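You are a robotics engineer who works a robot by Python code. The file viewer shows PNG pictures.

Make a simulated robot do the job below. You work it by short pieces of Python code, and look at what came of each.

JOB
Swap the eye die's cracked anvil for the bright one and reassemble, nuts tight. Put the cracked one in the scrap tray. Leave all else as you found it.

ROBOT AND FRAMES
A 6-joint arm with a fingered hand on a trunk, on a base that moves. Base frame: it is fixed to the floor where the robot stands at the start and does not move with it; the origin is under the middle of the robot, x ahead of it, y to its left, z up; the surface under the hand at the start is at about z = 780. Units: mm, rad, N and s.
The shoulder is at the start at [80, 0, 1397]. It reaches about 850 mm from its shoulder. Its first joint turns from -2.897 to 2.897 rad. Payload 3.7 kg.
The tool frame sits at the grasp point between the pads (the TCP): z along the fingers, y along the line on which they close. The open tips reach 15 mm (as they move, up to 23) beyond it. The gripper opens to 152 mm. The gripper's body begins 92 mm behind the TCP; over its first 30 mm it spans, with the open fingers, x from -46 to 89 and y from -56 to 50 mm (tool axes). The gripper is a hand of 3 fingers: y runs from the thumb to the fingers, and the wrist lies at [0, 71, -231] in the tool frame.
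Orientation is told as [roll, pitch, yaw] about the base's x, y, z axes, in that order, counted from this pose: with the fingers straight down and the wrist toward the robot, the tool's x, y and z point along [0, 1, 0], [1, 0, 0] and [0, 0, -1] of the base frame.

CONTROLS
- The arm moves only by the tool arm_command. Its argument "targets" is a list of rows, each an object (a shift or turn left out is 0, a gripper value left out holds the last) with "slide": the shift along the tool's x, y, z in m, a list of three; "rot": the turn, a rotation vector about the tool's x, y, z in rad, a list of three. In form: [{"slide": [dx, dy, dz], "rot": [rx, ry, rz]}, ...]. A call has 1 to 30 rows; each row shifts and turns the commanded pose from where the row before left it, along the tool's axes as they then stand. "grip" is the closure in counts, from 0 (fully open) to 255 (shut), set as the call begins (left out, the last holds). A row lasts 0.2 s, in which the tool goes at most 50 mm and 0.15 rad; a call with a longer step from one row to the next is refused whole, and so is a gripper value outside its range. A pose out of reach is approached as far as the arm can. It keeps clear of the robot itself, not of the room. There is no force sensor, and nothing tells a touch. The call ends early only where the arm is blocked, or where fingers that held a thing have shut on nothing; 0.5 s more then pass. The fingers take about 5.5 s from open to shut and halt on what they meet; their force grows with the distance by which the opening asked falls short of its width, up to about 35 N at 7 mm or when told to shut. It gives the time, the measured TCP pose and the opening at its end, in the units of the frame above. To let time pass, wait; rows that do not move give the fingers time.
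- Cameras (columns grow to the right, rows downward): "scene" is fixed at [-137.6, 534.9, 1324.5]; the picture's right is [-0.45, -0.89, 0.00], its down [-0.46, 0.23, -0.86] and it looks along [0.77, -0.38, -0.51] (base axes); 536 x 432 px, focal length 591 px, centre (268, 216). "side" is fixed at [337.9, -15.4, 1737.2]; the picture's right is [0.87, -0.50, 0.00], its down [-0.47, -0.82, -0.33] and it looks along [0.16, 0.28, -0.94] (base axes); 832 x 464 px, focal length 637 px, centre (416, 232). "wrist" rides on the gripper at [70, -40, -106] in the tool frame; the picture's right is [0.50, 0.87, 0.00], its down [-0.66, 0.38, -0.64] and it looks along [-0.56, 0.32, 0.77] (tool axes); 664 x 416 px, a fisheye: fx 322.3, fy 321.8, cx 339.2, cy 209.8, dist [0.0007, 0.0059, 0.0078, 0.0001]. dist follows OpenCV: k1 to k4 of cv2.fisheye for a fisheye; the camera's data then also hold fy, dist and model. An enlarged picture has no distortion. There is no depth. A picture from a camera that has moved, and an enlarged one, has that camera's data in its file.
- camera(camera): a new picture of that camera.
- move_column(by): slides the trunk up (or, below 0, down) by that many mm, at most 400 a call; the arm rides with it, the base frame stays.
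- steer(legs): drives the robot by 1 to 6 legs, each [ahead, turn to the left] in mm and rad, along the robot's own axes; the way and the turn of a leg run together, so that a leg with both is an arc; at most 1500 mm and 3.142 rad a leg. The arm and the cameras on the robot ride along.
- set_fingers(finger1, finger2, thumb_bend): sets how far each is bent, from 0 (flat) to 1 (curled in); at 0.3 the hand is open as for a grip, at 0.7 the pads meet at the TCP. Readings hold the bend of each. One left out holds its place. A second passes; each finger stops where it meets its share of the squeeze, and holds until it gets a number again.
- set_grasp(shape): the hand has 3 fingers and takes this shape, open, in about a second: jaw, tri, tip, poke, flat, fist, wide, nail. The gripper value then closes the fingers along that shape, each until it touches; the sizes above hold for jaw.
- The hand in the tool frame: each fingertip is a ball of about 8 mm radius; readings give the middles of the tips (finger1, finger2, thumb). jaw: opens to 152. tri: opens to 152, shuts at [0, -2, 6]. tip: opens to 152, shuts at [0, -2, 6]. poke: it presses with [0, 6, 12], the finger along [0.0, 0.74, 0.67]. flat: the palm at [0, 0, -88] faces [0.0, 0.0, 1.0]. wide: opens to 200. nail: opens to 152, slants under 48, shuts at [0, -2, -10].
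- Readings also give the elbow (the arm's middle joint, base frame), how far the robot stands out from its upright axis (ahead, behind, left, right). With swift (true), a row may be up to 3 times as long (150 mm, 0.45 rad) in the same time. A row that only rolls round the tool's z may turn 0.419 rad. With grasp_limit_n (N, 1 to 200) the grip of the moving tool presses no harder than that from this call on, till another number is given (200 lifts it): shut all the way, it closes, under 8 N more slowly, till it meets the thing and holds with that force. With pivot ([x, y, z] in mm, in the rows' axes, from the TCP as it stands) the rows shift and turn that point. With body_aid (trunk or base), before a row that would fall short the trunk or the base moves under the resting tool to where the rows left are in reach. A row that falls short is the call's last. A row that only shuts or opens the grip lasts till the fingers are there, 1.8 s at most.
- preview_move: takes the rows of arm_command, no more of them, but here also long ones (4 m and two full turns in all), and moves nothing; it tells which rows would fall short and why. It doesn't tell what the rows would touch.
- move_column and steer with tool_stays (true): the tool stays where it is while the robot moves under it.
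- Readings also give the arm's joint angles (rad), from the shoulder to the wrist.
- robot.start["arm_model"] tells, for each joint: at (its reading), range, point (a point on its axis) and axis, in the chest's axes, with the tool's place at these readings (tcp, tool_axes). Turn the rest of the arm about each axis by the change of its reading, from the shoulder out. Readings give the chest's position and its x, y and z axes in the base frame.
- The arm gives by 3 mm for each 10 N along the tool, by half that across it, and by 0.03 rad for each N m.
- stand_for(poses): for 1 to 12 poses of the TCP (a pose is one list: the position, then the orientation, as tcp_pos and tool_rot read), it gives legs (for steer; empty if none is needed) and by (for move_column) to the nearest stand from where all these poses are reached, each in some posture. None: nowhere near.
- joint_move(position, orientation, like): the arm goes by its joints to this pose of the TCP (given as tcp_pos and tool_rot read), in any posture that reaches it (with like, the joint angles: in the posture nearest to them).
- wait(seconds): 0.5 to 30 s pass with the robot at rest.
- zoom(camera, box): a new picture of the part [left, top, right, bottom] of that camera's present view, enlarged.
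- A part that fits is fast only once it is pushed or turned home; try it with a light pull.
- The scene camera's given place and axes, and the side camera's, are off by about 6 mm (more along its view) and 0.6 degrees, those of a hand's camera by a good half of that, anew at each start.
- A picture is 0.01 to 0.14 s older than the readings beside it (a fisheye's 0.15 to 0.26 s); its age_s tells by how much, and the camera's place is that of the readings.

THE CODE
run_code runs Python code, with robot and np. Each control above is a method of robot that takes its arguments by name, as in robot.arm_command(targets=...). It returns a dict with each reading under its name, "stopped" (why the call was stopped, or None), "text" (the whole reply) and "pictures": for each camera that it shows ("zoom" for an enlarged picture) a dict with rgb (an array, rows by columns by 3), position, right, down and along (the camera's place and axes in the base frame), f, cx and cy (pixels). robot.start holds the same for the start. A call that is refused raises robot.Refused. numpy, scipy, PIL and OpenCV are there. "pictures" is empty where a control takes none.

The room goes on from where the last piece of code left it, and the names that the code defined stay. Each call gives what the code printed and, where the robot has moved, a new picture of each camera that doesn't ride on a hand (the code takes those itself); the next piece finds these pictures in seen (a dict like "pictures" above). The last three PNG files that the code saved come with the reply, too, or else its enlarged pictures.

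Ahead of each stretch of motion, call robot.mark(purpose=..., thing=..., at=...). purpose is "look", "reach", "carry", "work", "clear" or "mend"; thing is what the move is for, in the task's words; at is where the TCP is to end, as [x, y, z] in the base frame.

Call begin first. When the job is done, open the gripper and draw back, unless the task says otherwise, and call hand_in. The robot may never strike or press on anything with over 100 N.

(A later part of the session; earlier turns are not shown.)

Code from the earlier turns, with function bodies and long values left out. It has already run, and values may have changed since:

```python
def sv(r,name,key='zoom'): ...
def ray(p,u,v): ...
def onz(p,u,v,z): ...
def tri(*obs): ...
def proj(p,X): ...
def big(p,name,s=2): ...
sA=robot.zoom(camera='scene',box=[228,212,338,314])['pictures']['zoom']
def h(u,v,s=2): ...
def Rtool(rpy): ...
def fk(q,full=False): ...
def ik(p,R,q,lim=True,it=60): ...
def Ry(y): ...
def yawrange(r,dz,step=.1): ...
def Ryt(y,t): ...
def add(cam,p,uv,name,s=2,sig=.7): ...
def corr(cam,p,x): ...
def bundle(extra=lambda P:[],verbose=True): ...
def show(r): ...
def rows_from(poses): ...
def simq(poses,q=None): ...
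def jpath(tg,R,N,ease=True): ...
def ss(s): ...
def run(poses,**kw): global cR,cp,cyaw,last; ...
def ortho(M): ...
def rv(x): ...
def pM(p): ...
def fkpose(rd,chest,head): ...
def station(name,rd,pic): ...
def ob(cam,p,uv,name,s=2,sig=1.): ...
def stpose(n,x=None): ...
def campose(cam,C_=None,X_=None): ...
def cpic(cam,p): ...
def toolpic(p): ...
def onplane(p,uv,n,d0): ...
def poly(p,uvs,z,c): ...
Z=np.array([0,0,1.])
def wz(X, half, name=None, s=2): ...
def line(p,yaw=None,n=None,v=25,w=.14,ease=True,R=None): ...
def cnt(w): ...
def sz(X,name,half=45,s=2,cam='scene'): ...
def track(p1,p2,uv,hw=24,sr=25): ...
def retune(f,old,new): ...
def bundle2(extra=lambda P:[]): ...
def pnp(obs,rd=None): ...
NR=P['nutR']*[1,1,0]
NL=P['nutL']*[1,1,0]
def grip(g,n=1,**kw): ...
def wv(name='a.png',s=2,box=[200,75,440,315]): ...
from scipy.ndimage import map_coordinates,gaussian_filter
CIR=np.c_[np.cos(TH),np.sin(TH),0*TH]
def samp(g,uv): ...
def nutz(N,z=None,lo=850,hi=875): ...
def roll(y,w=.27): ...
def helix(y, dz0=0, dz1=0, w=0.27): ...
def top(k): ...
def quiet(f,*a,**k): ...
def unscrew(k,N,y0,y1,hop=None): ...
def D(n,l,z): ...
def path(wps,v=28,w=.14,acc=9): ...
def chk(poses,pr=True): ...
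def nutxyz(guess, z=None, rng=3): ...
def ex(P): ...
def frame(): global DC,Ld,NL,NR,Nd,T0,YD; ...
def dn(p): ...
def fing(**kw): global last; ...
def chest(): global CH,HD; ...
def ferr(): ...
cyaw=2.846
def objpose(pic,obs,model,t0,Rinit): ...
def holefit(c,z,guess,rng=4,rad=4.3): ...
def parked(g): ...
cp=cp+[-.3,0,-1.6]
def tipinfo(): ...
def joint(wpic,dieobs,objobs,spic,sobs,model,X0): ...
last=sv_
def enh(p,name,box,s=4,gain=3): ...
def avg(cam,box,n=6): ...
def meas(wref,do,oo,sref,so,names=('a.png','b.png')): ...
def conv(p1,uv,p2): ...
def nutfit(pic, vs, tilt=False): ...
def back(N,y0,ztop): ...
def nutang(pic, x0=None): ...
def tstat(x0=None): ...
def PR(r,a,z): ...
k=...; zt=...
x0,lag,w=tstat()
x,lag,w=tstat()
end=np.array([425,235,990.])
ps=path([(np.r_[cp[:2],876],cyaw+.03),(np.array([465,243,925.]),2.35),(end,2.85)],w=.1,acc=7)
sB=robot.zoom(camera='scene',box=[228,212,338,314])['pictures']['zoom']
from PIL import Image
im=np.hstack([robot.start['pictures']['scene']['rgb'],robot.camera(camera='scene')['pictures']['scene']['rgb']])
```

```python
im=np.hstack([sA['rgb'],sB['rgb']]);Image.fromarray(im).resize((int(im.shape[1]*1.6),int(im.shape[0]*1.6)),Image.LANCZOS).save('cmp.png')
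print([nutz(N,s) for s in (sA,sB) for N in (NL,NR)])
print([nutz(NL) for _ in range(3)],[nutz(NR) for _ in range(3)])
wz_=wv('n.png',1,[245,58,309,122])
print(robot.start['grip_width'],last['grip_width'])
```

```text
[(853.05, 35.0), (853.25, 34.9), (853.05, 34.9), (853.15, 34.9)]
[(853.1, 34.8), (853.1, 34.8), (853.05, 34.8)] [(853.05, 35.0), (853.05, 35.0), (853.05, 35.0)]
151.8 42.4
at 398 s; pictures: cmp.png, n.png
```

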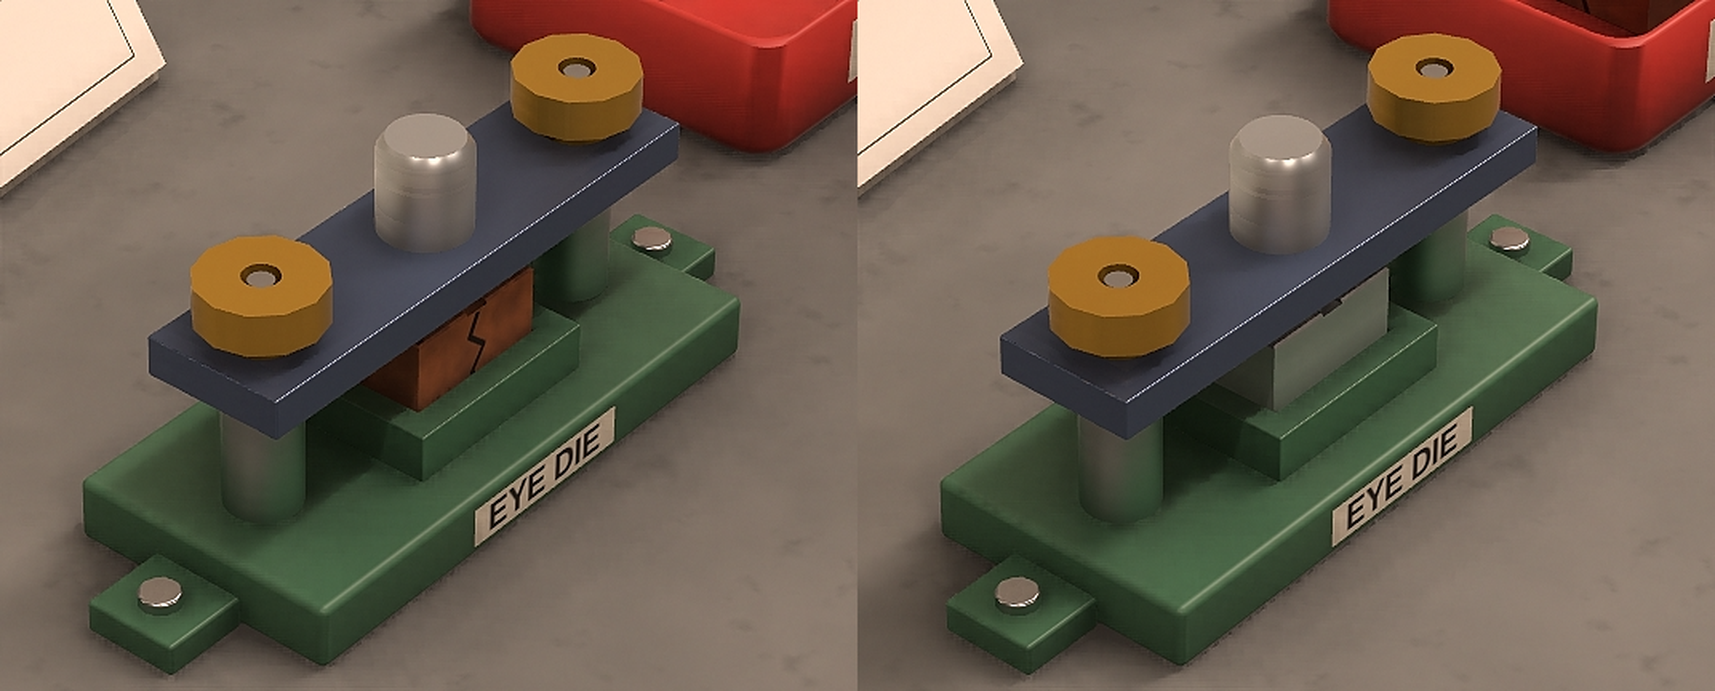

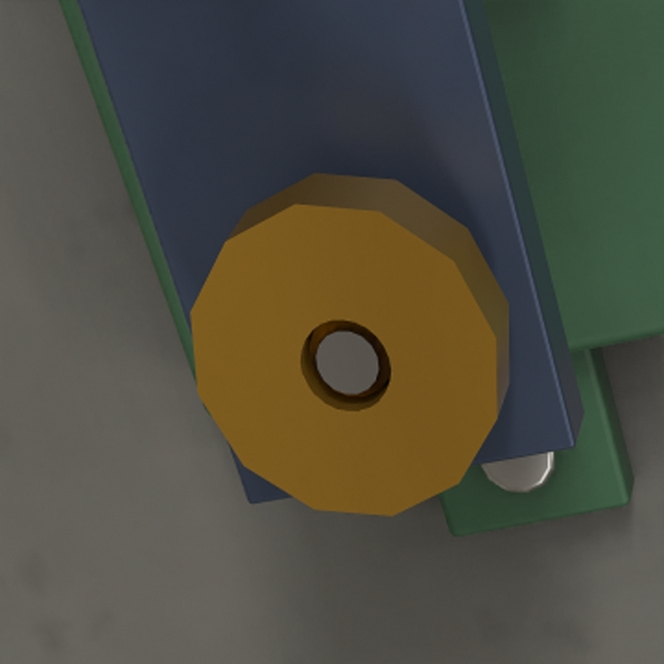

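```python
def fine(N,z):
    c=cpic('scene',z);im=z['rgb'].astype(float);g=gaussian_filter((im[...,0]-im[...,2]),.8)
    zs=np.arange(852,854.5,.01)
    sc=[(samp(g,proj(c,N+k*Z+4.9*CIR))-samp(g,proj(c,N+k*Z+3.9*CIR))).mean() for k in zs]
    p=np.polyfit(zs-853,sc,4);zz=np.arange(-.6,1,.005);return round(853+zz[np.argmax(np.polyval(p,zz))],3)
Bs=[robot.zoom(camera='scene',box=[228,212,338,314])['pictures']['zoom'] for _ in range(4)]
for N in (NL,NR): print(fine(N,sA),[fine(N,b) for b in Bs])
for nm,uv in dict(nutL=(261,277),nutR=(577,68),punch=(424,135),boltL=(160,592),boltR=(652,238)).items():
    uv=np.array(uv)/1.6*2;print(nm,np.mean([track(sA,b,uv,hw=18 if nm!='punch' else 28)-uv for b in Bs],0)/5.8)
big(Bs[0],'a.png',1)
```

```text
853.125 [np.float64(853.08), np.float64(853.08), np.float64(853.08), np.float64(853.085)]
853.255 [np.float64(853.195), np.float64(853.195), np.float64(853.195), np.float64(853.195)]
nutL [0.02 0.04]
nutR [-0.    0.03]
punch [-0.54  0.27]
boltL [-0.01  0.03]
boltR [0.02 0.  ]
at 398 s; pictures: a.png
```

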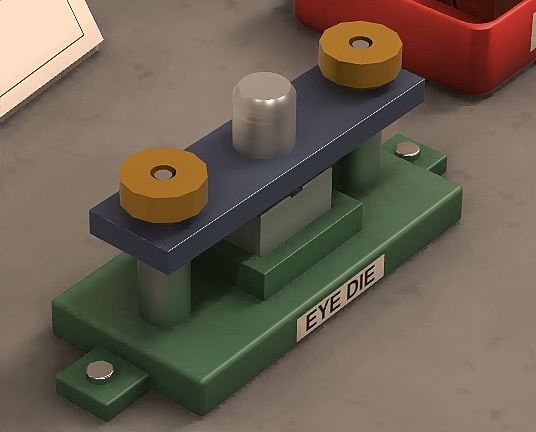

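Request:
hand_in()

```text
Handed in.
```

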